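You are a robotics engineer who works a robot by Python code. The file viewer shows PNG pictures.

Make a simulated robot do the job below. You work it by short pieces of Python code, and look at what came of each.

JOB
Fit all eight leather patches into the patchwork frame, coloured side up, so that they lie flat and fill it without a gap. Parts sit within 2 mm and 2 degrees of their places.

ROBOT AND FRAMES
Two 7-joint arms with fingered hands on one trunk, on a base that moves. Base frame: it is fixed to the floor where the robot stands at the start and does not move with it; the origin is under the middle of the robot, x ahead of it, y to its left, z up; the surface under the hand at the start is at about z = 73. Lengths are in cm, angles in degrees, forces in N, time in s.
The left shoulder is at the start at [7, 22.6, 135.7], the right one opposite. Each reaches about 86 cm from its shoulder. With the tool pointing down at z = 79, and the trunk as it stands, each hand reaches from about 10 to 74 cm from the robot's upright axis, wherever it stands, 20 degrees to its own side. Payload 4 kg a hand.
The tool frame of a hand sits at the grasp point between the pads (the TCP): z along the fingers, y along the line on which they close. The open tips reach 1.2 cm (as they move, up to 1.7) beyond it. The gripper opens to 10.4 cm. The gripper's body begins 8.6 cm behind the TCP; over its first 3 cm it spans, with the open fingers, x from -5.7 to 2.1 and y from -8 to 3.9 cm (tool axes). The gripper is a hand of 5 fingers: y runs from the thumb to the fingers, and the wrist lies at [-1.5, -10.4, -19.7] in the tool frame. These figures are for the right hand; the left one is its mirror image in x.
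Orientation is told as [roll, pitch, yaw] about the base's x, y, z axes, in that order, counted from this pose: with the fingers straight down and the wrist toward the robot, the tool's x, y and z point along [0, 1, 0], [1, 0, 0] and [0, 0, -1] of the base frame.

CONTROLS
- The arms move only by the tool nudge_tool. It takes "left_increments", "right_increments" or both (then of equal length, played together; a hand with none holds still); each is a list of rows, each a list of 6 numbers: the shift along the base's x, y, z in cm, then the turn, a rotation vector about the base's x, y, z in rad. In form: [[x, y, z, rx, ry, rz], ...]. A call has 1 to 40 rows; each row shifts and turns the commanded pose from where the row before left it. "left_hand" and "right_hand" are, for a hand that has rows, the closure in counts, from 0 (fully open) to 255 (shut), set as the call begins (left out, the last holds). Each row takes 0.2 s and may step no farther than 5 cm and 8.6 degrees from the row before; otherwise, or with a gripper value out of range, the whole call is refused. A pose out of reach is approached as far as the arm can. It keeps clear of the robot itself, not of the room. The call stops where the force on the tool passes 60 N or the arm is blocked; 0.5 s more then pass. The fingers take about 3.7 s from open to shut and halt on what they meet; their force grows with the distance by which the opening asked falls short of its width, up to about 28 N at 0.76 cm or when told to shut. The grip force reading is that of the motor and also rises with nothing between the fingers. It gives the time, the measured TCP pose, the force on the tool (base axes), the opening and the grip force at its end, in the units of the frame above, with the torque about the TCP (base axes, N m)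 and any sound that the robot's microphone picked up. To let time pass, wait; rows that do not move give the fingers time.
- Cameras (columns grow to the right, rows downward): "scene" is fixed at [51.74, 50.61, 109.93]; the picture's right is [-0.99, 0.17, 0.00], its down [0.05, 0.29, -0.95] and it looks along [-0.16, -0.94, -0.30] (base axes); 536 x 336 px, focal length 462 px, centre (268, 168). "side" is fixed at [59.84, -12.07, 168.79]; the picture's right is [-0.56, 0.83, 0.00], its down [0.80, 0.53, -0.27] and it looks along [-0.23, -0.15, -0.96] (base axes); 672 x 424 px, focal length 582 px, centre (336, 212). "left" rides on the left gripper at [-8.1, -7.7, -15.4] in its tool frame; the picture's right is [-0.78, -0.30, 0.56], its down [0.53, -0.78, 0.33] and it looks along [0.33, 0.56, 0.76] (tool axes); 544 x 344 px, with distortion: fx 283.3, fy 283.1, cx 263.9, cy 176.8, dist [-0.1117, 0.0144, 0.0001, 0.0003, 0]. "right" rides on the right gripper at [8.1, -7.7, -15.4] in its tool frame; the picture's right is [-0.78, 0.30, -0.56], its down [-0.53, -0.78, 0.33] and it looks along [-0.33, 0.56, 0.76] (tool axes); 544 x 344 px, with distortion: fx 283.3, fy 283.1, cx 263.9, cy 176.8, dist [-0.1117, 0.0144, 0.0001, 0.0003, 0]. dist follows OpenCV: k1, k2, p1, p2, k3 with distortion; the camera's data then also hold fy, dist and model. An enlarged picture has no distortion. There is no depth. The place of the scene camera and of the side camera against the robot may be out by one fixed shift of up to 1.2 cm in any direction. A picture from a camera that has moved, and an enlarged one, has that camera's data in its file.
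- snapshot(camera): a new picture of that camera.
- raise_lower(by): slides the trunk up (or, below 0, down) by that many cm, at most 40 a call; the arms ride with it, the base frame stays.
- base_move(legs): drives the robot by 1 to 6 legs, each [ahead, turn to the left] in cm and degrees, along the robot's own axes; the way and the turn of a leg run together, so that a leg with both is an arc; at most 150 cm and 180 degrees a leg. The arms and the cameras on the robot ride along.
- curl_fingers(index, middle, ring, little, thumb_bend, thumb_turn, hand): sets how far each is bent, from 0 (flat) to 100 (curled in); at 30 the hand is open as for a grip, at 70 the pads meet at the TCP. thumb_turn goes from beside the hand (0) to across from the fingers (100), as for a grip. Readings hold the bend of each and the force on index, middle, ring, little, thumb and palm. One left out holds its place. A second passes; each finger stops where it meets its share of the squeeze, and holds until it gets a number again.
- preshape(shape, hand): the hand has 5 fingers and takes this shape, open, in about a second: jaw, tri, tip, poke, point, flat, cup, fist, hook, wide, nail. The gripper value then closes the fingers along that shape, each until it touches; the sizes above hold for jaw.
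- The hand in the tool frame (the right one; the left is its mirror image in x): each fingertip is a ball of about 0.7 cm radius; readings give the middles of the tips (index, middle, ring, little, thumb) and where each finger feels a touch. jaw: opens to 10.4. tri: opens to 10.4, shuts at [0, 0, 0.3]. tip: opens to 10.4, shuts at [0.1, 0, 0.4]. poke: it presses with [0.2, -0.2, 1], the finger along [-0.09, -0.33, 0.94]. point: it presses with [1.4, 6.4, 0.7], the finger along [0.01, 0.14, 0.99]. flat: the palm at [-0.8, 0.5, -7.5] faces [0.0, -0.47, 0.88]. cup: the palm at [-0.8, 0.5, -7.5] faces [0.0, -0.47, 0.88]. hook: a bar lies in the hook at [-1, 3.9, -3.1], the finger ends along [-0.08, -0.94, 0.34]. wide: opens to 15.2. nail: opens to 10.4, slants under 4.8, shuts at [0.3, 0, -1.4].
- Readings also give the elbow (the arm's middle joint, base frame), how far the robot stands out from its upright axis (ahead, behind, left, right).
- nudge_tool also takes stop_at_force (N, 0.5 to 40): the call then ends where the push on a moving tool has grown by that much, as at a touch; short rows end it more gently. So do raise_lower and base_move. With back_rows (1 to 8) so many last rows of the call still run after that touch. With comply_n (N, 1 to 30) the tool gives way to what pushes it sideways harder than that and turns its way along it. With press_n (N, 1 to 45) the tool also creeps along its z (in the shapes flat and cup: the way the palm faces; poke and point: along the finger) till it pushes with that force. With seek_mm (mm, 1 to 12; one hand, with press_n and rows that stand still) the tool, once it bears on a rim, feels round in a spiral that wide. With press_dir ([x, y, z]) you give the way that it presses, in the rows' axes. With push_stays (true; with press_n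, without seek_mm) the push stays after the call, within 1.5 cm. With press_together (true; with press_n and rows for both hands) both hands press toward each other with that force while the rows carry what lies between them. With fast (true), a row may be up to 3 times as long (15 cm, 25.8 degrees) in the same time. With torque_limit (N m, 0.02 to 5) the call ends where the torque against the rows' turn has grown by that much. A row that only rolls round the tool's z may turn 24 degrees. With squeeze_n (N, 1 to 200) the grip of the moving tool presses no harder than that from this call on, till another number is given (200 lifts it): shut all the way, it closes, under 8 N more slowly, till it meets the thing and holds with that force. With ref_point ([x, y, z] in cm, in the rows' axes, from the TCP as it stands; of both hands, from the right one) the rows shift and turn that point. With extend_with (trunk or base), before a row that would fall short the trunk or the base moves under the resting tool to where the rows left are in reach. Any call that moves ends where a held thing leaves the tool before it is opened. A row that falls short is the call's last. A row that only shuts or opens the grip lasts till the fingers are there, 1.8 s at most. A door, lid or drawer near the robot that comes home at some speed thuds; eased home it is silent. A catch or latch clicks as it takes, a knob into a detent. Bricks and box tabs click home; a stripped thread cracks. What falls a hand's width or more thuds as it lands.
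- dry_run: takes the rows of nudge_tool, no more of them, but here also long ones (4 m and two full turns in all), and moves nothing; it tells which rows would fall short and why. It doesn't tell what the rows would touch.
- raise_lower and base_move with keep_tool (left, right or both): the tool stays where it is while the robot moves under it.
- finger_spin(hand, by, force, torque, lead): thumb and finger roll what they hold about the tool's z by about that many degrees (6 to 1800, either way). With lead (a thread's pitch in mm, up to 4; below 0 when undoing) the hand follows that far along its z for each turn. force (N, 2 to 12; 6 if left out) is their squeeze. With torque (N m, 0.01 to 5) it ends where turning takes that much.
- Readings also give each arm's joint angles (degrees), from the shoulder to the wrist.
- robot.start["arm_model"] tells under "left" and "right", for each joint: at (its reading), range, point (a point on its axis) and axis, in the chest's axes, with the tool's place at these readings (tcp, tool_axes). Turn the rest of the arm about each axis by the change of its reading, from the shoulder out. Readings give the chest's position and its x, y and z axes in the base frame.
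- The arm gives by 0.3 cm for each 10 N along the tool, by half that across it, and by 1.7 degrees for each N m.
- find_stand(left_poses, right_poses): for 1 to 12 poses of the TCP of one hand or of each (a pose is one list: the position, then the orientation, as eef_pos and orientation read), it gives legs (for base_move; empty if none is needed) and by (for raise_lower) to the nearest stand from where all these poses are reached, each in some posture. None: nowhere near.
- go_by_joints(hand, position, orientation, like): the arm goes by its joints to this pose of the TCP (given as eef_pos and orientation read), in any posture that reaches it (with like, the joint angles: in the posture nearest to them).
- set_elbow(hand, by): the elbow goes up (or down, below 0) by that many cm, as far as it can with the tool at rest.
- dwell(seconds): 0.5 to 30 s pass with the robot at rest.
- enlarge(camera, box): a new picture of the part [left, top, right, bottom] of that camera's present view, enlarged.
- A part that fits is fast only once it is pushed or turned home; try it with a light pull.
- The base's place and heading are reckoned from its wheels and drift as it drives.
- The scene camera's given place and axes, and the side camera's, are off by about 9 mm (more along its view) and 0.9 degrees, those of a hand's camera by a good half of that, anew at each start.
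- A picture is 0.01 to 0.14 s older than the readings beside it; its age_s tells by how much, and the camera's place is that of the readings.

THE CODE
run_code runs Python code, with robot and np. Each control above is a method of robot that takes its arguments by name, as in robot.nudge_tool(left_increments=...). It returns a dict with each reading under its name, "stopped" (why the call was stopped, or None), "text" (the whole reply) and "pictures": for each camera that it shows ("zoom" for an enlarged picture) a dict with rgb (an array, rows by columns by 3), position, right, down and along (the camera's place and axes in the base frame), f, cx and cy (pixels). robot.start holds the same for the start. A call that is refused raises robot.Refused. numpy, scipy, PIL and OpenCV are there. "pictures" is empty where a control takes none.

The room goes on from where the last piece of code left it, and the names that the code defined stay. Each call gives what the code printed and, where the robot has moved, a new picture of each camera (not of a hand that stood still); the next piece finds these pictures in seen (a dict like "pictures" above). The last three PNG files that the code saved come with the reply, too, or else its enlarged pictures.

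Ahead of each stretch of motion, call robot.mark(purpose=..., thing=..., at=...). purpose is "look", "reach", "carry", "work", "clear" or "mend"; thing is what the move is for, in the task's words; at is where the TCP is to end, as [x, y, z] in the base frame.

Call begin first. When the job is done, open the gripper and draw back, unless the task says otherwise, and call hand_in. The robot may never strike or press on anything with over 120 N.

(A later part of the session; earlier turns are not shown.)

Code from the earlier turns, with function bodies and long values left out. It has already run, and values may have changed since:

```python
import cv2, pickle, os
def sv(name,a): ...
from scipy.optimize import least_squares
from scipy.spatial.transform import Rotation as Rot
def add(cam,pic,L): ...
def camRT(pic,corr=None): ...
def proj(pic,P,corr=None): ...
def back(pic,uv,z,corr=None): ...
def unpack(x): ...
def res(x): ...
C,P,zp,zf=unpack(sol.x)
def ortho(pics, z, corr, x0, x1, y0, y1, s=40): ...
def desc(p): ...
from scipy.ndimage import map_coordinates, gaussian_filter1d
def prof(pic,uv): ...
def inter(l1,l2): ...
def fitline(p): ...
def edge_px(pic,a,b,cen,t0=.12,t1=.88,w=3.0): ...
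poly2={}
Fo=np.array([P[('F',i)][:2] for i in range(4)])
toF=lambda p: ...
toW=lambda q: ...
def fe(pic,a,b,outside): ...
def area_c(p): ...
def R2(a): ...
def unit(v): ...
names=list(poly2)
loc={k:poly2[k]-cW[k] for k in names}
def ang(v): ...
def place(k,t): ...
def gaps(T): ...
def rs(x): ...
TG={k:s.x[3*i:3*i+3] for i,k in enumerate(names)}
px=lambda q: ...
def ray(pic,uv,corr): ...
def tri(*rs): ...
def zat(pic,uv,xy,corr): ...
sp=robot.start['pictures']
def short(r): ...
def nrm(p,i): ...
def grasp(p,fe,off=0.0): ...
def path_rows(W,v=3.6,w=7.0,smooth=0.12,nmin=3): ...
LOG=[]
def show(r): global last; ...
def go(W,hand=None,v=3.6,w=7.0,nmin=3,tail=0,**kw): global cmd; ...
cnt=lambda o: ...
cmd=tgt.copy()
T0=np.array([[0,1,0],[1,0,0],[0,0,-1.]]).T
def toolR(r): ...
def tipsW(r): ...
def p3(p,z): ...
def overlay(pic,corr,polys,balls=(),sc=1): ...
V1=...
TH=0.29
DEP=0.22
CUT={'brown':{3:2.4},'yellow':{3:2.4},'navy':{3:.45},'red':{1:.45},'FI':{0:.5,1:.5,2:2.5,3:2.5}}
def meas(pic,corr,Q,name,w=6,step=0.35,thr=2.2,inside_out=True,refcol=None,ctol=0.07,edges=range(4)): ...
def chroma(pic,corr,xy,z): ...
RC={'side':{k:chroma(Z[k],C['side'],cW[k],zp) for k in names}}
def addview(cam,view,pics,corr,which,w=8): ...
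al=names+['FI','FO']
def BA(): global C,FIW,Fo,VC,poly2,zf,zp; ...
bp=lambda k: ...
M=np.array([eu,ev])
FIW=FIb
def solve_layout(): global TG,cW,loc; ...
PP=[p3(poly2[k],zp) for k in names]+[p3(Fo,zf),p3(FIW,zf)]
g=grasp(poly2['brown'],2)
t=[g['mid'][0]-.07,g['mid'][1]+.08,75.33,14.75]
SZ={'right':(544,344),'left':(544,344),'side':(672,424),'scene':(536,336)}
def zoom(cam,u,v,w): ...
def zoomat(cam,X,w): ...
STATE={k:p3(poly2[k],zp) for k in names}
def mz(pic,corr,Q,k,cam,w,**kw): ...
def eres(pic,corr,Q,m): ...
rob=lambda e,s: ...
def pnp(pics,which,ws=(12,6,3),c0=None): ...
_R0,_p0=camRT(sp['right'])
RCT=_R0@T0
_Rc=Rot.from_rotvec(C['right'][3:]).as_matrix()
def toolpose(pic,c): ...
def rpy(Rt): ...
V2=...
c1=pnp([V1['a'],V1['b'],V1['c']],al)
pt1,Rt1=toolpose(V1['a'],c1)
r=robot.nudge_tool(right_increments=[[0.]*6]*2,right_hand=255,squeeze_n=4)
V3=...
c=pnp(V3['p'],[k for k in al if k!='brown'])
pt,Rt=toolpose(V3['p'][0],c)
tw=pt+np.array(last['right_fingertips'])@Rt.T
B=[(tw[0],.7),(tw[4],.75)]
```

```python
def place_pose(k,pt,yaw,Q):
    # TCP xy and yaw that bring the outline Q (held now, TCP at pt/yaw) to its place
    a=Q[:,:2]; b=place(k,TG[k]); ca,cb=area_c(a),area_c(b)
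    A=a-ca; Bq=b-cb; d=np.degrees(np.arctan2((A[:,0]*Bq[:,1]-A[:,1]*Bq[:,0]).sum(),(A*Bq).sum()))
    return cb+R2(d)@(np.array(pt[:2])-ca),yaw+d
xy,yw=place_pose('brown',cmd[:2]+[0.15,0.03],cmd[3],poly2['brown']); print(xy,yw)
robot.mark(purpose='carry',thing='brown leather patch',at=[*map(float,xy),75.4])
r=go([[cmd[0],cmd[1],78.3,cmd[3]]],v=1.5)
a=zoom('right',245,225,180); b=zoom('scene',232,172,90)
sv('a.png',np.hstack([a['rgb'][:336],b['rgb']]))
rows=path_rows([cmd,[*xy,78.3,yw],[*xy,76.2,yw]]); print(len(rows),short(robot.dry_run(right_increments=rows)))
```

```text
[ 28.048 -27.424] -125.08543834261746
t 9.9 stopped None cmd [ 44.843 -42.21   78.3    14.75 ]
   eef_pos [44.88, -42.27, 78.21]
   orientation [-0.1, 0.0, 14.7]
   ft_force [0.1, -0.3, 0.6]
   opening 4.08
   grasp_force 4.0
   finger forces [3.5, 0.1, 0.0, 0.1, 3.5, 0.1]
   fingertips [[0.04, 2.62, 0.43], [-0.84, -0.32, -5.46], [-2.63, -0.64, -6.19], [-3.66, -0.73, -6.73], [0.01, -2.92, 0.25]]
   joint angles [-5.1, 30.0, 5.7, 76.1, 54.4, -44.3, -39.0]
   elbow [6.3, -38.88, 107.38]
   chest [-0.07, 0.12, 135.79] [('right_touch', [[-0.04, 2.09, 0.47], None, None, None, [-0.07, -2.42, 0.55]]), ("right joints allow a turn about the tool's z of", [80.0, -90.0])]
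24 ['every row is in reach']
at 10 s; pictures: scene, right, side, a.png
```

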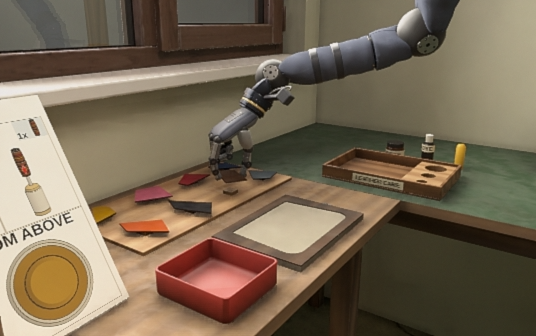

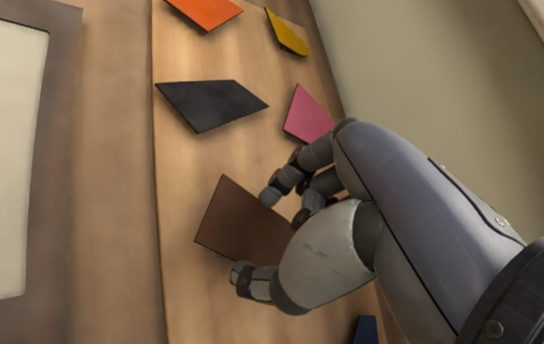

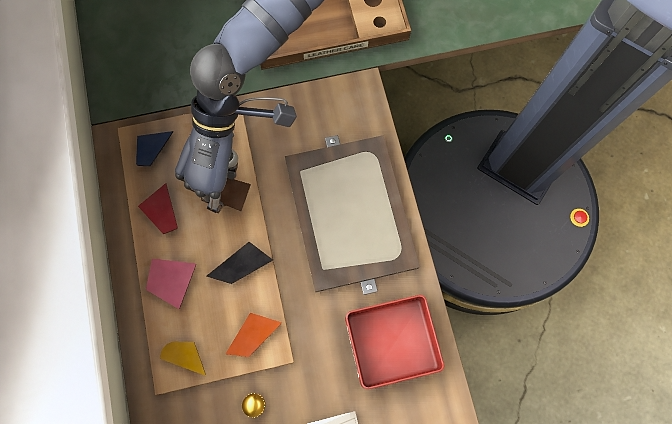

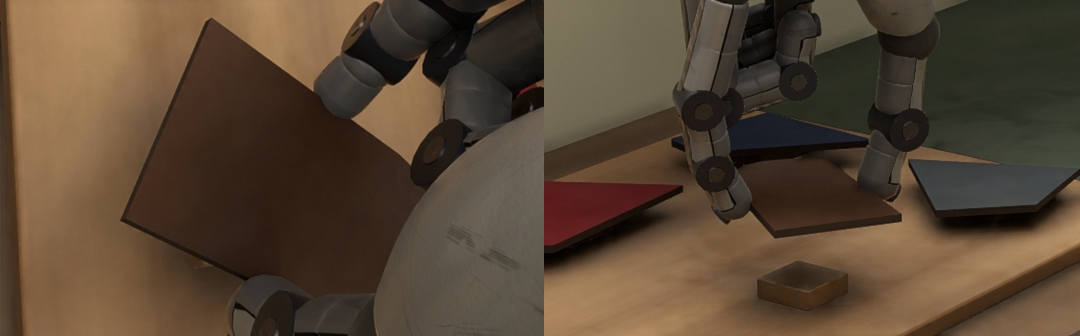

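```python
r=go([[*xy,78.0,yw],[*xy,75.95,yw]])
del STATE['brown']
def Q6(k,x): return Rot.from_rotvec([x[4],x[5],0]).apply(p3(loc[k]@R2(x[3]).T,0))+x[:3]
def fit6(k,x0,views,ws=(14,7,3),sig=(.4,.4,.3,3,.05,.05),verbose=True):
    x0=np.array(x0,float); x=x0.copy()
    for w in ws:
        MM=[(cam,pic,c,mz(pic,c,Q6(k,x),k,cam,w)) for cam,pic,c in views]; MM=[q for q in MM if q[3] is not None]
        f=lambda y:np.concatenate([rob(eres(pic,c,Q6(k,y),m),w/4) for cam,pic,c,m in MM]+[(y-x0)/np.array(sig)])
        x=least_squares(f,x,x_scale=[1,1,1,10,.2,.2]).x
    if verbose: print(k,'fit',x[:4],'tilt',np.degrees(x[4:]),[(cam,np.bincount(m[0],minlength=4).tolist(),round(float(np.median(np.abs(eres(pic,c,Q6(k,x),m)))),2)) for cam,pic,c,m in MM])
    return x
def err(k,x): return np.r_[(x[:2]-TG[k][:2])@M.T,(x[3]-TG[k][2]+180)%360-180]
def look(k,x0):
    V=dict(r=last,p=[zoom('right',250,215,200),zoom('right',140,90,270),zoom('right',400,80,270),zoom('right',130,260,250)],sc=zoomat('scene',x0[:3],90),sd=zoomat('side',x0[:3],112))
    c=pnp(V['p'],list(STATE)); pt,Rt=toolpose(V['p'][0],c); print('tool',pt,rpy(Rt),'cmd',cmd)
    vs=[('right',V['p'][0],c),('scene',V['sc'],C['scene']),('side',V['sd'],C['side'])]
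    x=fit6(k,x0,vs); print('error u,v,deg',err(k,x))
    tw=pt+np.array(last['right_fingertips'])@Rt.T; B=[(tw[0],.7),(tw[4],.75)]; print('tips',tw[[0,4]])
    PP=list(STATE.values())+[Q6(k,x)]
    sv('a.png',np.vstack([np.hstack([overlay(V['p'][i],c,PP,B) for i in ks]) for ks in((0,1),(2,3))]))
    sv('b.png',np.hstack([cv2.resize(overlay(V['sc'],C['scene'],PP,B,2),(676,424),interpolation=cv2.INTER_AREA),overlay(V['sd'],C['side'],PP,B)]))
    V.update(c=c,x=x,pt=pt,Rt=Rt,vs=vs); return V
V4=look('brown',np.r_[TG['brown'][:2],75.5,TG['brown'][2],0,0])
```

```text
t 15.1 stopped None cmd [  28.048  -27.424   75.95  -125.085]
   eef_pos [28.1, -27.52, 76.16]
   orientation [0.0, 0.0, -125.1]
   ft_force [0.6, -0.1, -0.4]
   opening 4.0
   grasp_force 4.1
   finger forces [3.6, 0.0, 0.0, 0.0, 3.3, 0.1]
   fingertips [[0.04, 2.62, 0.43], [-0.85, -0.29, -5.44], [-2.63, -0.64, -6.19], [-3.66, -0.73, -6.73], [-0.15, -2.94, 0.31]]
   joint angles [-10.8, -1.3, -6.2, 91.0, -30.3, -105.0, 129.9]
   elbow [2.93, -21.52, 102.83]
   chest [-0.07, 0.21, 135.68] [('right_touch', [[0.03, 2.09, 0.37], None, None, None, [-0.05, -2.43, 0.57]]), ("right joints allow a turn about the tool's z of", [40.0, -360.0])]
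pnp [ 0.007  0.065  0.081 -0.001 -0.005 -0.002] [('FI', 8, 0.65), ('FO', 12, 0.13), ('FI', 18, 2.81), ('FO', 34, 0.2), ('FI', 14, 0.27), ('FO', 4, 0.6)]
tool [ 27.881 -27.455  75.878] [  -0.087   -0.119 -125.159] cmd [  28.048  -27.424   75.95  -125.085]
brown fit [  27.864  -27.23    75.515 -139.075] tilt [-1.467  1.077] [('right', [10, 4, 19, 0], 0.21), ('scene', [20, 17, 14, 6], 0.25), ('side', [0, 17, 13, 0], 0.23)]
error u,v,deg [ 0.039 -0.172  0.761]
tips [[ 26.404 -29.62   75.453]
 [ 29.451 -24.965  75.562]]
at 15 s; pictures: scene, right, side, a.png, b.png
```

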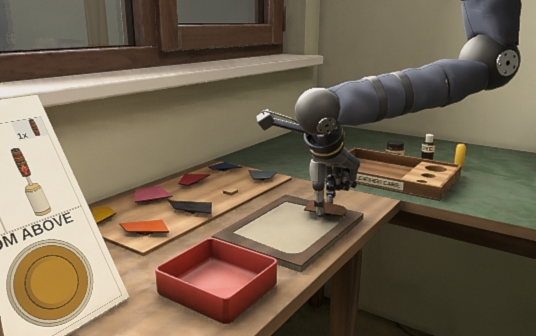

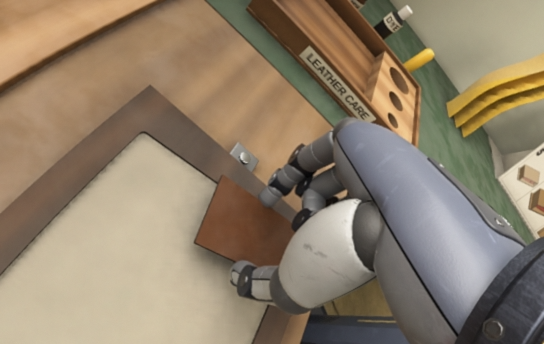

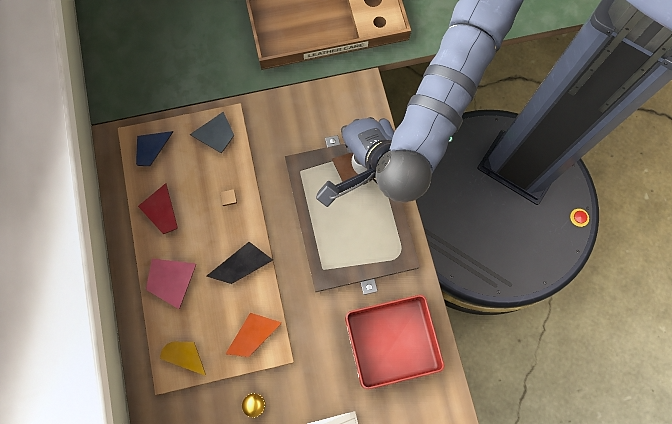

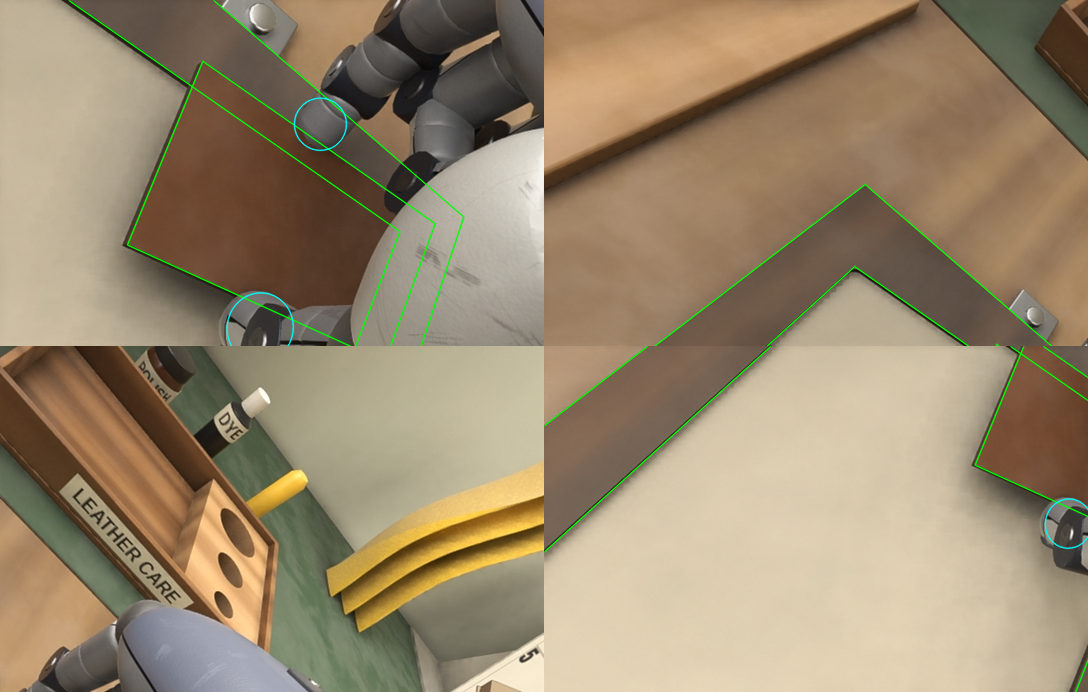

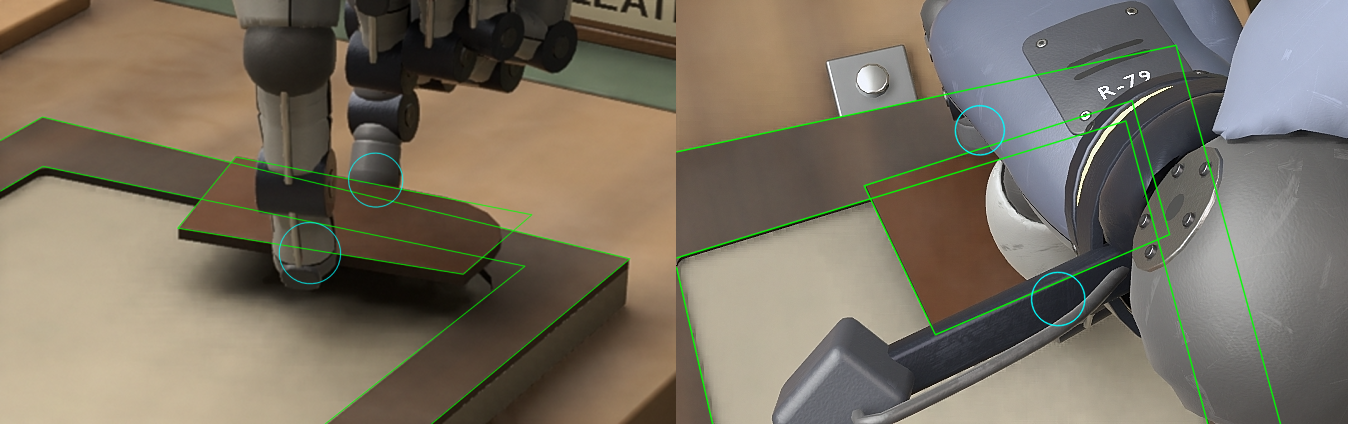

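```python
def meas(pic,corr,Q,name,w=6,step=0.35,thr=2.2,inside_out=True,refcol=None,ctol=0.07,edges=range(4)):
    out=[]; Hh,Ww=pic['rgb'].shape[:2]; im=pic['rgb'].astype(np.float32); R,p=camRT(pic,corr); cut=CUT.get(name,{})
    s=np.arange(-w-5,w+5.01,0.25)
    for i in edges:
        j=(i+1)%4; L=np.linalg.norm(Q[j]-Q[i]); d3=(Q[j]-Q[i])/L; n3=np.array([-d3[1],d3[0],0])*(1 if inside_out else -1)
        ts=np.arange(cut.get(i,.3),L-cut.get(j,.3),step)
        if len(ts)==0: continue
        XX=Q[i]+ts[:,None]*d3; A=proj(pic,XX,corr); Bb=proj(pic,XX+.05*d3,corr); Cc=proj(pic,XX+.05*n3,corr)
        for t,X,a,b,c in zip(ts,XX,A,Bb,Cc):
            if (X-p)@R[2]<3: continue
            m=w+8
            if not(m<a[0]<Ww-m and m<a[1]<Hh-m): continue
            d=unit(b-a); n=np.array([-d[1],d[0]]); n*=np.sign(n@(c-a))
            uv=(a+np.arange(-3,4)[:,None,None]*d+s[None,:,None]*n-0.5).astype(np.float32)
            pr=cv2.remap(im,uv[...,0],uv[...,1],cv2.INTER_LINEAR).mean(0)
            g=np.linalg.norm(gaussian_filter1d(pr,2.2,axis=0,order=1),axis=1)*4
            pk=np.where((g[1:-1]>thr)&(g[1:-1]>=g[:-2])&(g[1:-1]>=g[2:]))[0]+1
            idx=[q for q in pk if 20<=q<len(g)-20 and g[q]>=0.27*g[q-14:q+15].max()]
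            if not idx: continue
            q=idx[0]; ci=pr[max(0,q-20):q-10].mean(0)
            if refcol is not None and np.abs(ci/(ci.sum()+1e-6)-refcol).max()>ctol: continue
            sub=0.5*(g[q-1]-g[q+1])/(g[q-1]-2*g[q]+g[q+1]-1e-9)
            out.append((i,t/L,a+(s[q]+.25*sub)*n,n,ci))
    return out
def tiles(skip=()):
    # close views of the hand camera, round the edges that the model expects in it
    full=robot.snapshot(camera='right')['pictures']['right']; pts=[]
    for k,Q in STATE.items():
        if k in skip: continue
        for i in range(4):
            n=int(np.linalg.norm(Q[(i+1)%4]-Q[i])/0.4); t=np.linspace(0,1,n)[:,None]; pts.append(Q[i]*(1-t)+Q[(i+1)%4]*t)
    X=np.vstack(pts); R,p=camRT(full,C['right']); q=(X-p)@R.T; X=X[(q[:,2]>5)&(np.hypot(q[:,0],q[:,1])<1.4*q[:,2])]
    uv=proj(full,X,C['right']); uv=uv[(uv[:,0]>5)&(uv[:,0]<539)&(uv[:,1]>5)&(uv[:,1]<339)&~((uv[:,0]>290)&(uv[:,1]>125))]
    out=[zoom('right',250,215,200)]
    for _ in range(6):
        if len(uv)<6: break
        best=max(((((np.abs(uv[:,0]-u)<65)&(np.abs(uv[:,1]-v)<40)).sum(),u,v) for u in range(70,475,15) for v in range(45,301,15)))
        if best[0]<6: break
        out.append(zoom('right',best[1],best[2],140)); uv=uv[~((np.abs(uv[:,0]-best[1])<70)&(np.abs(uv[:,1]-best[2])<44))]
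    return out
def look(k,x0,**kw):
    V=dict(r=last,p=tiles((k,)),sc=zoomat('scene',x0[:3],90),sd=zoomat('side',x0[:3],112))
    c=pnp(V['p'],[q for q in STATE if q!=k]); pt,Rt=toolpose(V['p'][0],c); print('tool',pt,rpy(Rt),'cmd',cmd)
    vs=[('right',V['p'][0],c),('scene',V['sc'],C['scene']),('side',V['sd'],C['side'])]
    x=fit6(k,x0,vs,**kw); print('error u,v,deg',err(k,x))
    x2=fit6(k,x,vs[1:],ws=(4,3),verbose=False); print('  fixed cameras only',err(k,x2),x2[2])
    tw=pt+np.array(last['right_fingertips'])@Rt.T; B=[(tw[0],.7),(tw[4],.75)]; print('tips',tw[[0,4]])
    PP=[v for q,v in STATE.items() if q!=k]+[Q6(k,x)]
    sv('b.png',np.vstack([np.hstack([cv2.resize(overlay(V['sc'],C['scene'],PP,B,2),(672,424),interpolation=cv2.INTER_AREA),overlay(V['sd'],C['side'],PP,B)]),
        np.hstack([cv2.resize(overlay(V['p'][i],c,PP,B,2),(672,424),interpolation=cv2.INTER_AREA) for i in (0,1)])]))
    V.update(c=c,x=x,pt=pt,Rt=Rt,vs=vs,tw=tw); return V
V4=look('brown',V4['x'])
```

```text
pnp [ 0.158  0.104 -0.012 -0.    -0.    -0.001] [('FI', 9, 0.06), ('FO', 12, 0.13), ('FI', 19, 0.12), ('FO', 23, 0.08), ('FO', 11, 0.1), ('FI', 18, 0.24), ('FO', 13, 0.37), ('FI', 8, 1.9), ('FO', 5, 0.13), ('FI', 9, 0.14), ('FI', 14, 0.08), ('FO', 24, 0.1)]
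tool [ 27.88  -27.372  75.975] [   0.08     0.045 -125.057] cmd [  28.048  -27.424   75.95  -125.085]
brown fit [  27.853  -27.17    75.551 -139.128] tilt [-1.708  1.099] [('right', [10, 17, 20, 0], 0.12), ('scene', [20, 17, 16, 6], 0.16), ('side', [0, 16, 13, 0], 0.05)]
error u,v,deg [ 0.003 -0.221  0.707]
  fixed cameras only [-0.002 -0.214  0.639] 75.54830718475243
tips [[ 26.408 -29.54   75.543]
 [ 29.446 -24.879  75.667]]
at 15 s; pictures: b.png
```

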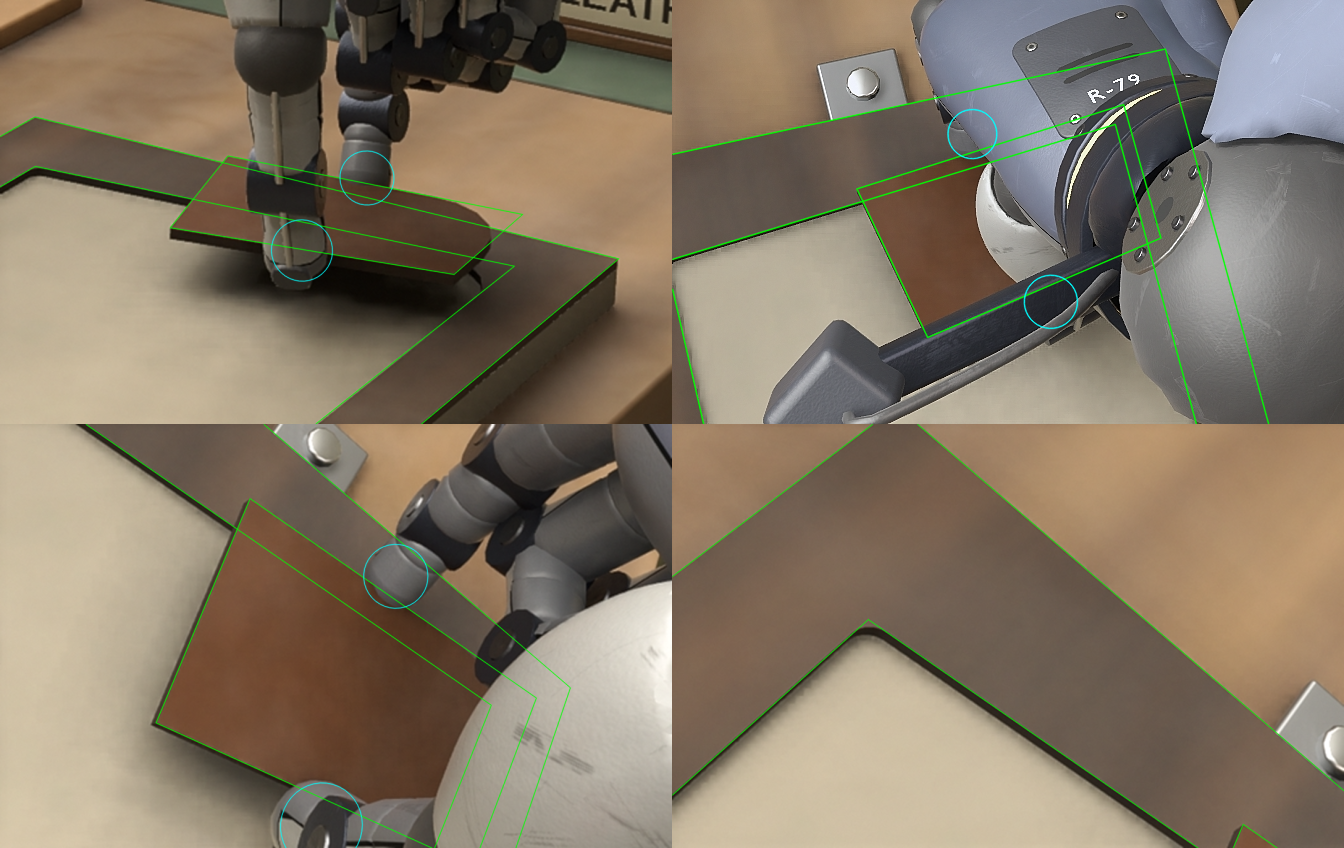

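```python
def correct(k,V,ztop,bias=(0,0,0),**kw):
    x=V['x']; e=err(k,x)-np.array(bias); d=-e[2]
    goal=TG[k][:2]+np.array(bias[:2])@M; new=goal+R2(d)@(V['pt'][:2]-x[:2])
    t=cmd+np.r_[new-V['pt'][:2],ztop-x[2],d]
    r=go([t],v=0.6,**kw)
    return np.r_[goal,ztop,x[3]+d,x[4:]]
x=correct('brown',V4,75.05,(-.02,.02,0))
V5=look('brown',x)
```

```text
t 16.3 stopped None cmd [  28.237  -27.572   75.449 -125.792]
   eef_pos [28.32, -27.77, 75.57]
   orientation [0.1, 0.1, -125.6]
   ft_force [-0.4, 0.0, -0.2]
   opening 4.0
   grasp_force 3.8
   finger forces [3.5, 0.0, 0.0, 0.0, 3.4, 0.0]
   fingertips [[0.04, 2.62, 0.43], [-0.85, -0.29, -5.44], [-2.63, -0.64, -6.19], [-3.66, -0.73, -6.73], [-0.15, -2.94, 0.31]]
   joint angles [-10.2, -1.4, -5.6, 89.6, -30.1, -104.1, 130.3]
   elbow [3.09, -21.48, 103.04]
   chest [-0.05, 0.19, 135.68] [('right_touch', [[-0.04, 2.1, 0.36], None, None, None, [-0.06, -2.38, 0.59]]), ("right joints allow a turn about the tool's z of", [40.0, -360.0])]
pnp [ 0.044  0.099 -0.011  0.004 -0.005 -0.001] [('FI', 7, 0.04), ('FO', 11, 0.05), ('FI', 20, 0.16), ('FO', 15, 0.06), ('FO', 10, 0.1), ('FI', 18, 1.05), ('FI', 7, 0.26), ('FO', 5, 0.61), ('FI', 14, 0.08), ('FO', 10, 0.06), ('FI', 7, 0.73)]
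tool [ 28.147 -27.624  75.534] [  -0.266    0.169 -125.718] cmd [  28.237  -27.572   75.449 -125.792]
brown fit [  28.01   -27.38    75.042 -139.625] tilt [-1.764  1.334] [('right', [10, 17, 20, 0], 0.22), ('scene', [20, 17, 13, 6], 0.14), ('side', [0, 16, 13, 0], 0.32)]
error u,v,deg [0.049 0.037 0.211]
  fixed cameras only [0.04  0.029 0.254] 75.0484238473358
tips [[ 26.649 -29.772  75.096]
 [ 29.741 -25.148  75.234]]
at 16 s; pictures: scene, right, side, b.png
```

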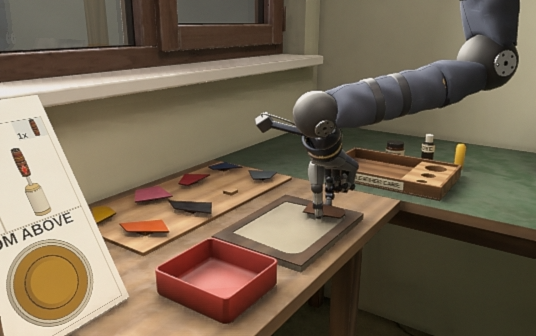

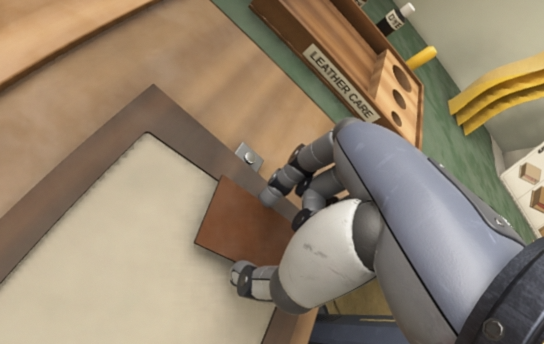

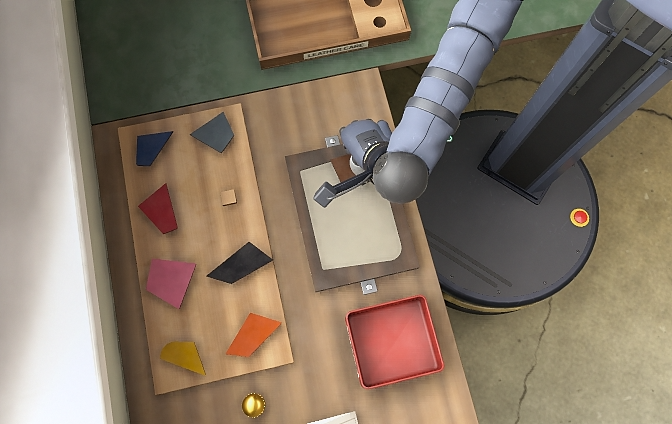

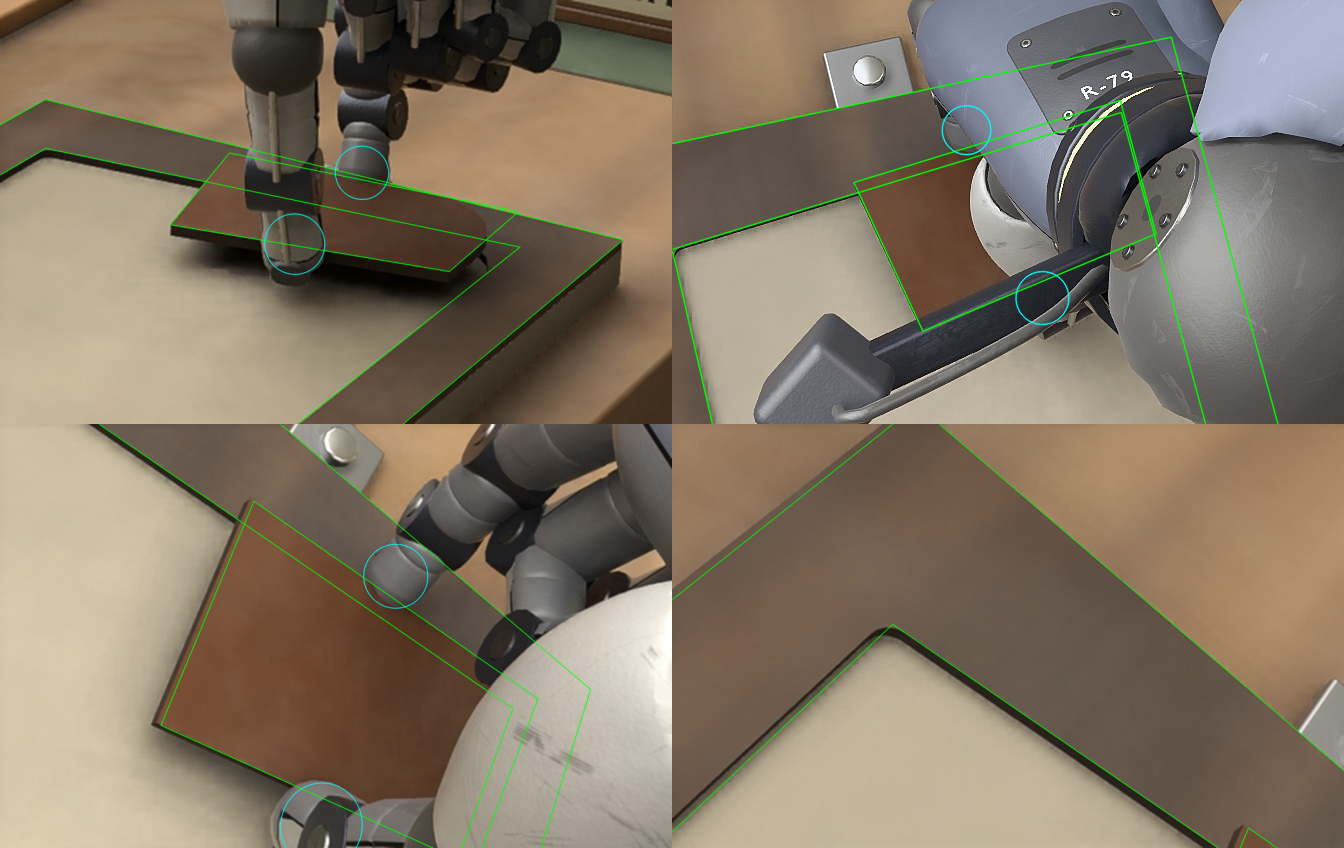

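```python
def pnp(pics,which,ws=(24,14,8,4,3),c0=None):
    c=C['right'].copy() if c0 is None else c0.copy()
    for w in ws:
        MM=[(pic,k,mz(pic,c,STATE[k],k,'right',w)) for pic in pics for k in which]; MM=[q for q in MM if q[2] is not None]
        f=lambda x:np.concatenate([rob(eres(pic,x,STATE[k],m),w/3) for pic,k,m in MM]+[(x-C['right'])/np.r_[[.15]*3,[.003]*3]])
        s=least_squares(f,c,x_scale=[1,1,1,.03,.03,.03]); c=s.x
    e=np.abs(np.concatenate([eres(pic,c,STATE[k],m) for pic,k,m in MM]))
    print('pnp',c-C['right'],'n',len(e),'med',round(float(np.median(e)),2),'inl',round(float((e<1).mean()),2),sorted({k for _,k,_ in MM}))
    return c
c=pnp(V5['p'],list(STATE)); print(toolpose(V5['p'][0],c)[0],rpy(toolpose(V5['p'][0],c)[1]))
V5['x']=fit6('brown',V5['x'],[('right',V5['p'][0],c)]+V5['vs'][1:]); print(err('brown',V5['x']))
x=correct('brown',V5,74.95,(-.02,.02,0))
V6=look('brown',x)
```

```text
pnp [ 0.172  0.23   0.105 -0.001 -0.    -0.002] n 153 med 0.13 inl 0.95 ['FI', 'FO']
[ 28.032 -27.602  75.445] [   0.023    0.085 -125.522]
brown fit [  28.007  -27.39    75.033 -139.577] tilt [-1.639  1.203] [('right', [10, 17, 19, 0], 0.16), ('scene', [21, 17, 14, 6], 0.17), ('side', [0, 16, 13, 0], 0.5)]
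[0.059 0.042 0.258]
t 17.4 stopped None cmd [  28.274  -27.5     75.367 -126.05 ]
   eef_pos [28.33, -27.46, 75.36]
   orientation [0.1, 0.0, -126.1]
   ft_force [-0.6, 0.6, 0.0]
   opening 3.98
   grasp_force 4.4
   finger forces [3.8, 0.0, 0.0, 0.0, 3.4, 0.0]
   fingertips [[0.04, 2.62, 0.43], [-0.85, -0.29, -5.44], [-2.63, -0.64, -6.19], [-3.66, -0.73, -6.73], [-0.15, -2.94, 0.31]]
   joint angles [-10.0, -1.7, -5.5, 89.1, -30.2, -104.2, 130.7]
   elbow [3.51, -21.33, 102.63]
   chest [-0.05, 0.19, 135.68] [('right_touch', [[-0.01, 2.2, 0.51], None, None, None, [-0.05, -2.4, 0.52]]), ("right joints allow a turn about the tool's z of", [40.0, -360.0])]
pnp [ 0.033  0.175  0.142 -0.002  0.001 -0.002] n 160 med 0.17 inl 0.95 ['FI', 'FO']
tool [ 28.068 -27.455  75.35 ] [   0.063    0.027 -126.008] cmd [  28.274  -27.5     75.367 -126.05 ]
brown fit [  28.04   -27.252   74.932 -140.13 ] tilt [-1.713  1.228] [('right', [10, 17, 20, 0], 0.06), ('scene', [21, 17, 14, 6], 0.12), ('side', [0, 16, 13, 0], 0.22)]
error u,v,deg [-0.064 -0.028 -0.295]
  fixed cameras only [-0.062 -0.027 -0.301] 74.93217874148675
tips [[ 26.561 -29.598  74.919]
 [ 29.676 -24.989  75.041]]
at 17 s; pictures: scene, side, b.png
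```

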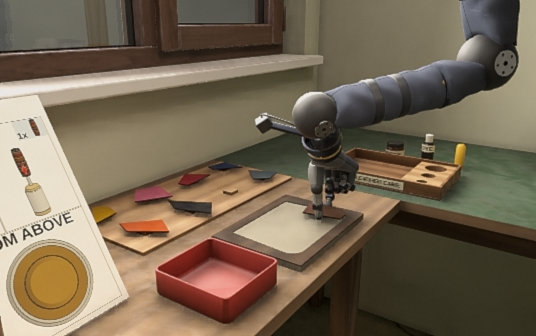

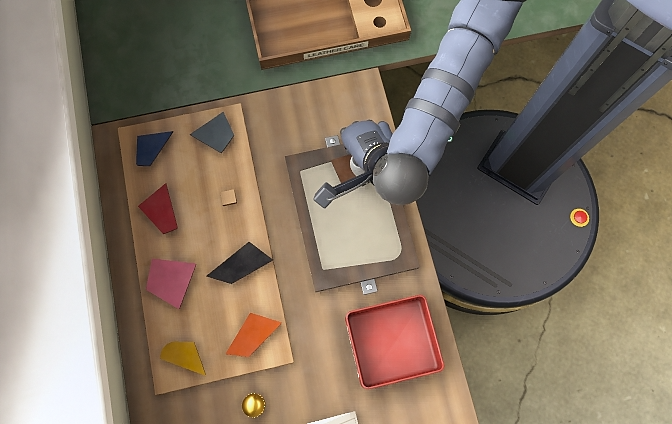

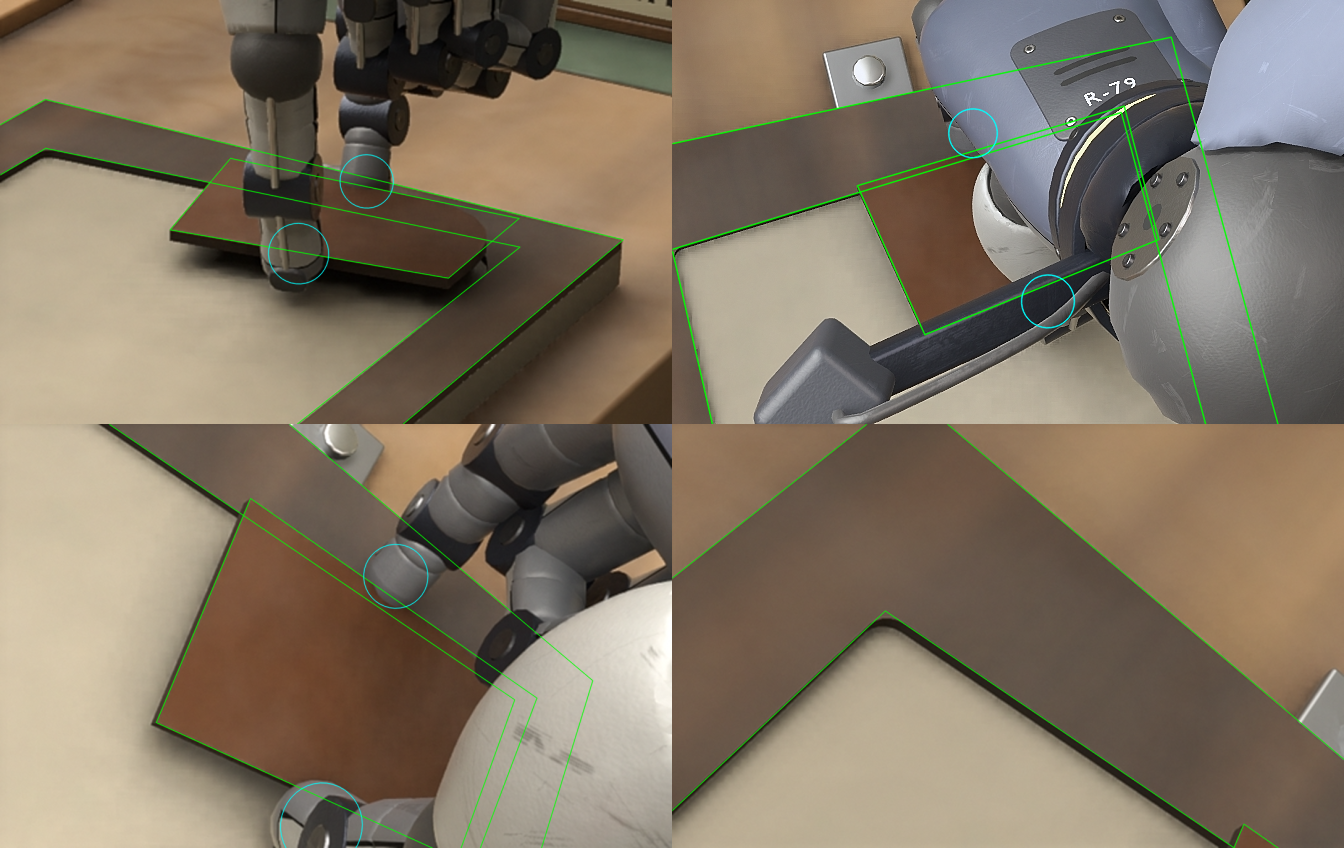

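```python
robot.mark(purpose='clear',thing='brown leather patch',at=[float(v) for v in cmd[:3]])
r=robot.nudge_tool(right_increments=[[0.]*6],right_hand=cnt(5.6)); show(r)
ZT=zf-DEP+TH
V7=look('brown',np.r_[V6['x'][:2],ZT+.05,V6['x'][3],0,0])
print(ZT)
```

```text
t 18.9 stopped None cmd [  28.274  -27.5     75.367 -126.05 ]
   eef_pos [28.32, -27.49, 75.35]
   orientation [0.1, 0.0, -126.1]
   ft_force [0.5, 0.7, 0.0]
   opening 5.91
   grasp_force 0.1
   finger forces [0.3, 0.0, 0.0, 0.0, 0.1, 0.0]
   fingertips [[-0.02, 3.55, 0.47], [-0.89, -0.3, -4.77], [-2.55, -0.66, -5.56], [-3.72, -0.63, -6.44], [-0.01, -3.65, 0.3]]
   joint angles [-10.0, -1.6, -5.4, 89.2, -30.2, -104.2, 130.7]
   elbow [3.37, -21.2, 102.86]
   chest [-0.04, 0.19, 135.68] [('left_mean force', [0.08, 0.2, 0.03]), ('right_mean force', [0.05, -0.17, 0.68]), ('right_touch', [[0.33, 4.05, 1.24], None, None, None, None]), ("right joints allow a turn about the tool's z of", [40.0, -360.0])]
pnp [ 0.031  0.162  0.131 -0.001  0.001 -0.001] n 150 med 0.14 inl 0.95 ['FI', 'FO']
tool [ 28.056 -27.485  75.35 ] [   0.022    0.084 -126.017] cmd [  28.274  -27.5     75.367 -126.05 ]
brown fit [  28.063  -27.225   74.218 -139.905] tilt [-0.198  0.102] [('right', [19, 17, 22, 0], 0.12), ('scene', [21, 17, 14, 6], 0.12), ('side', [0, 15, 14, 0], 0.4)]
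error u,v,deg [-0.1   -0.03  -0.069]
  fixed cameras only [-0.075 -0.017 -0.319] 74.20758565226603
tips [[ 25.953 -30.344  74.875]
 [ 30.195 -24.526  75.055]]
74.23576510412015
at 19 s; pictures: scene, right, side, b.png
```

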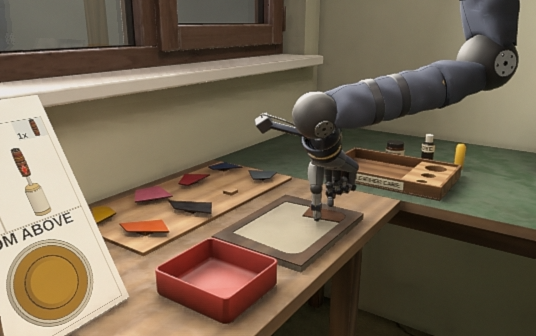

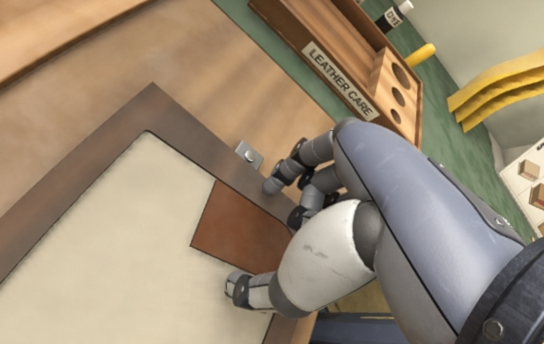

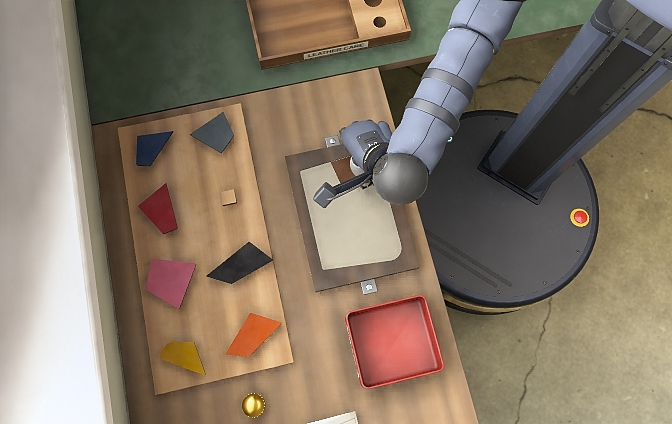

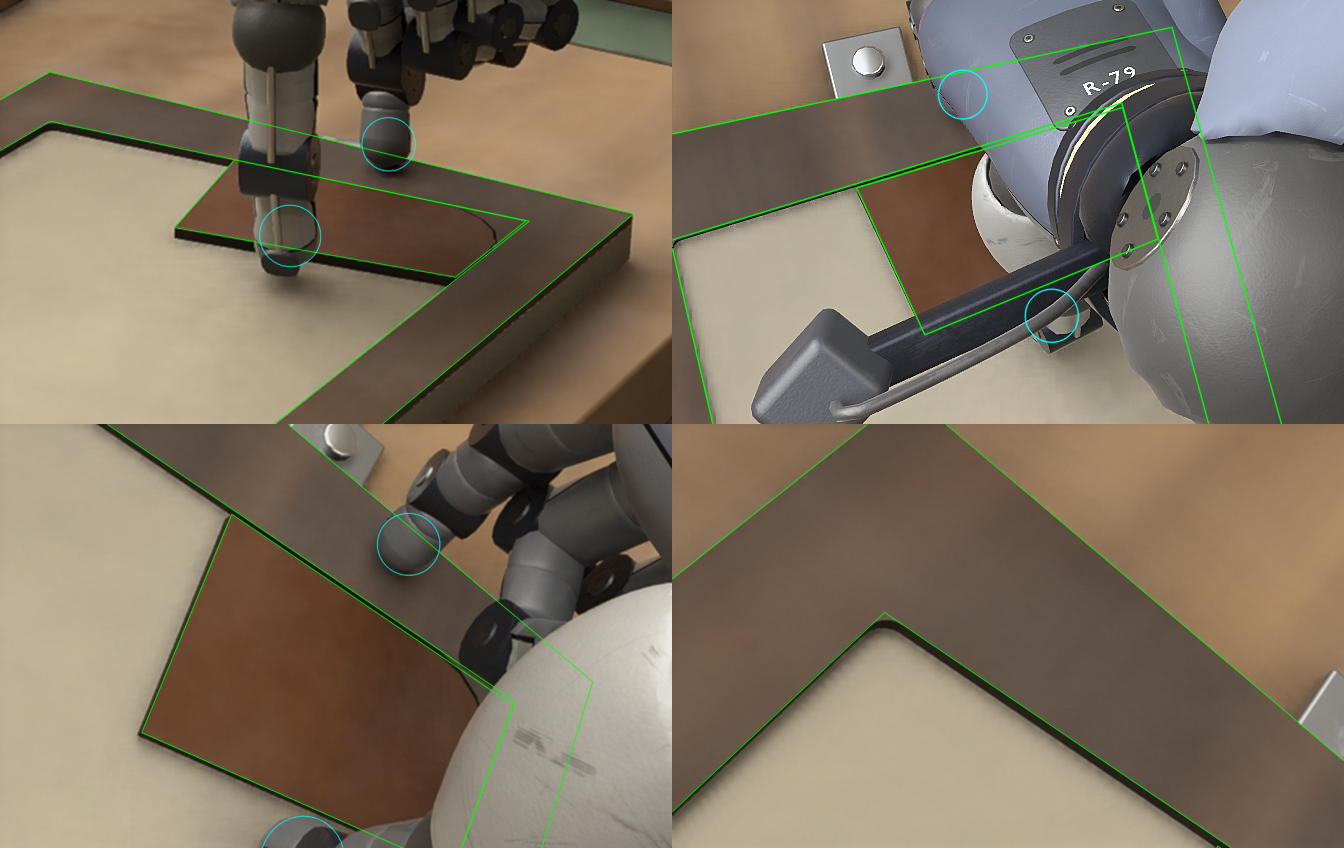

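```python
def Rof(q): return Rot.from_euler('xyz',[q[5],q[4],q[3]],degrees=True)
def path_rows(W,v=3.6,w=7.0,smooth=0.12,nmin=3):
    W=np.array([np.r_[q,np.zeros(6-len(q))] for q in W],float); D=np.diff(W,axis=0); A=np.linalg.norm(D[:,3:],axis=1)
    L=np.maximum(np.hypot(np.linalg.norm(D[:,:3]*[1,1,2.0],axis=1)/v,A/w*0.8),A/w)+1e-9
    s=np.r_[0,np.cumsum(L)]; t=np.linspace(0,s[-1],401)
    Q=np.stack([np.interp(t,s,W[:,i]) for i in range(6)],1)
    if len(W)>2:
        pad=np.vstack([2*Q[0]-Q[:0:-1],Q,2*Q[-1]-Q[-2::-1]]); Q=gaussian_filter1d(pad,min(400*smooth,0.3*400*L.min()/s[-1]+1e-3),axis=0)[400:801]
    n=int(min(40,max(nmin,np.ceil(s[-1])+3)))
    k=np.arange(n)+.5; vel=np.minimum(1,np.minimum(k,n-k)/3.0); u=np.r_[0,np.cumsum(vel)]/vel.sum()
    R=np.stack([np.interp(u,np.linspace(0,1,401),Q[:,i]) for i in range(6)],1); R[0]=W[0]; R[-1]=W[-1]
    return [[float(z) for z in np.r_[R[i+1,:3]-R[i,:3],(Rof(R[i+1])*Rof(R[i]).inv()).as_rotvec()]] for i in range(n)]
six=lambda q:np.r_[np.array(q,float),np.zeros(6-len(q))]
def show(r):
    global last; last=r; LOG.append((cmd.copy(),{k:v for k,v in r.items() if k!='pictures'}))
    print('t',r['t'],'stopped',r['stopped'],'cmd',cmd,'| read',r['right_eef_pos'],r['right_orientation'],'F',r['right_ft_force'],'open',r['right_opening'],'ff',r['right_finger forces'])
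    print('   tips',r['right_fingertips'][0],r['right_fingertips'][4],'q',r['right_joint angles'],'elbow',r['right_elbow'],'chest',r['chest position'],[(k,r[k]) for k in r if k not in robot.start and k!='pictures' and 'left' not in k and 'allow' not in k])
def go(W,hand=None,v=3.6,w=7.0,nmin=3,tail=0,**kw):
    global cmd
    W=[six(cmd)]+[six(q) for q in W]; rows=path_rows(W,v,w,nmin=nmin)+[[0.]*6]*tail
    if hand is not None: kw['right_hand']=int(hand)
    r=robot.nudge_tool(right_increments=rows,**kw); cmd=W[-1].copy(); show(r); return r
def dry(W,**kw): return short(robot.dry_run(right_increments=path_rows([six(cmd)]+[six(q) for q in W],**kw)))
def dryL(W):
    W=[six(cmd)]+[six(q) for q in W]; rows=[]
    for a,b in zip(W[:-1],W[1:]):
        n=1+int(abs(b[3]-a[3])//90)
        for i in range(n):
            p,q=a+(b-a)*i/n,a+(b-a)*(i+1)/n; rows.append([float(z) for z in np.r_[q[:3]-p[:3],(Rof(q)*Rof(p).inv()).as_rotvec()]])
    return len(rows),short(robot.dry_run(right_increments=rows))
def correct(k,V,ztop,bias=(0,0,0),**kw):
    x=V['x']; e=err(k,x)-np.array(bias); d=-e[2]
    goal=TG[k][:2]+np.array(bias[:2])@M; new=goal+R2(d)@(V['pt'][:2]-x[:2])
    r=go([cmd+np.r_[new-V['pt'][:2],ztop-x[2],d,0,0]],v=1.2,**kw)
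    return np.r_[goal,ztop,x[3]+d,x[4:]]
cmd=six(cmd); ZT=74.21
d=np.array([np.cos(np.radians(cmd[3]-4)),np.sin(np.radians(cmd[3]-4))])
w1=cmd+np.r_[0.45*d,-.13,0,-2.6,0]; w2=cmd+np.r_[1.02*d,-.13,0,-2.6,0]
robot.mark(purpose='work',thing='brown leather patch',at=[float(v) for v in w2[:3]])
r=go([w1,w2],v=0.5,stop_at_force=5)
V8=look('brown',np.r_[V7['x'][:2]+.08*d,ZT,V7['x'][3],0,0])
```

```text
t 20.6 stopped None cmd [  27.617  -28.281   75.237 -126.05    -2.6      0.   ] | read [27.51, -28.33, 75.37] [0.2, -2.5, -126.1] F [-0.4, -0.2, 0.4] open 5.7 ff [0.1, 0.0, 0.1, 0.1, 0.5, 0.1]
   tips [0.07, 3.36, 0.36] [0.01, -3.67, 0.33] q [-10.0, -1.3, -5.7, 88.2, -31.6, -105.0, 131.1] elbow [3.24, -21.6, 102.91] chest [-0.04, 0.2, 135.68] [('right_touch', [None, None, None, None, [-0.02, -3.28, 1.0]])]
pnp [ 0.042  0.269  0.14  -0.002 -0.001 -0.004] n 152 med 0.33 inl 0.89 ['FI', 'FO']
tool [ 27.436 -28.2    75.308] [   0.178   -2.626 -126.118] cmd [  27.617  -28.281   75.237 -126.05    -2.6      0.   ]
brown fit [  27.981  -27.324   74.225 -139.949] tilt [-0.082  0.022] [('right', [10, 17, 22, 0], 0.14), ('scene', [22, 17, 15, 6], 0.06), ('side', [0, 15, 13, 0], 0.69)]
error u,v,deg [ 0.029 -0.022 -0.113]
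  fixed cameras only [ 0.055 -0.012 -0.07 ] 74.21316588584305
tips [[ 25.506 -30.966  75.103]
 [ 29.597 -25.257  74.81 ]]
at 21 s; pictures: scene, right, side, b.png
```

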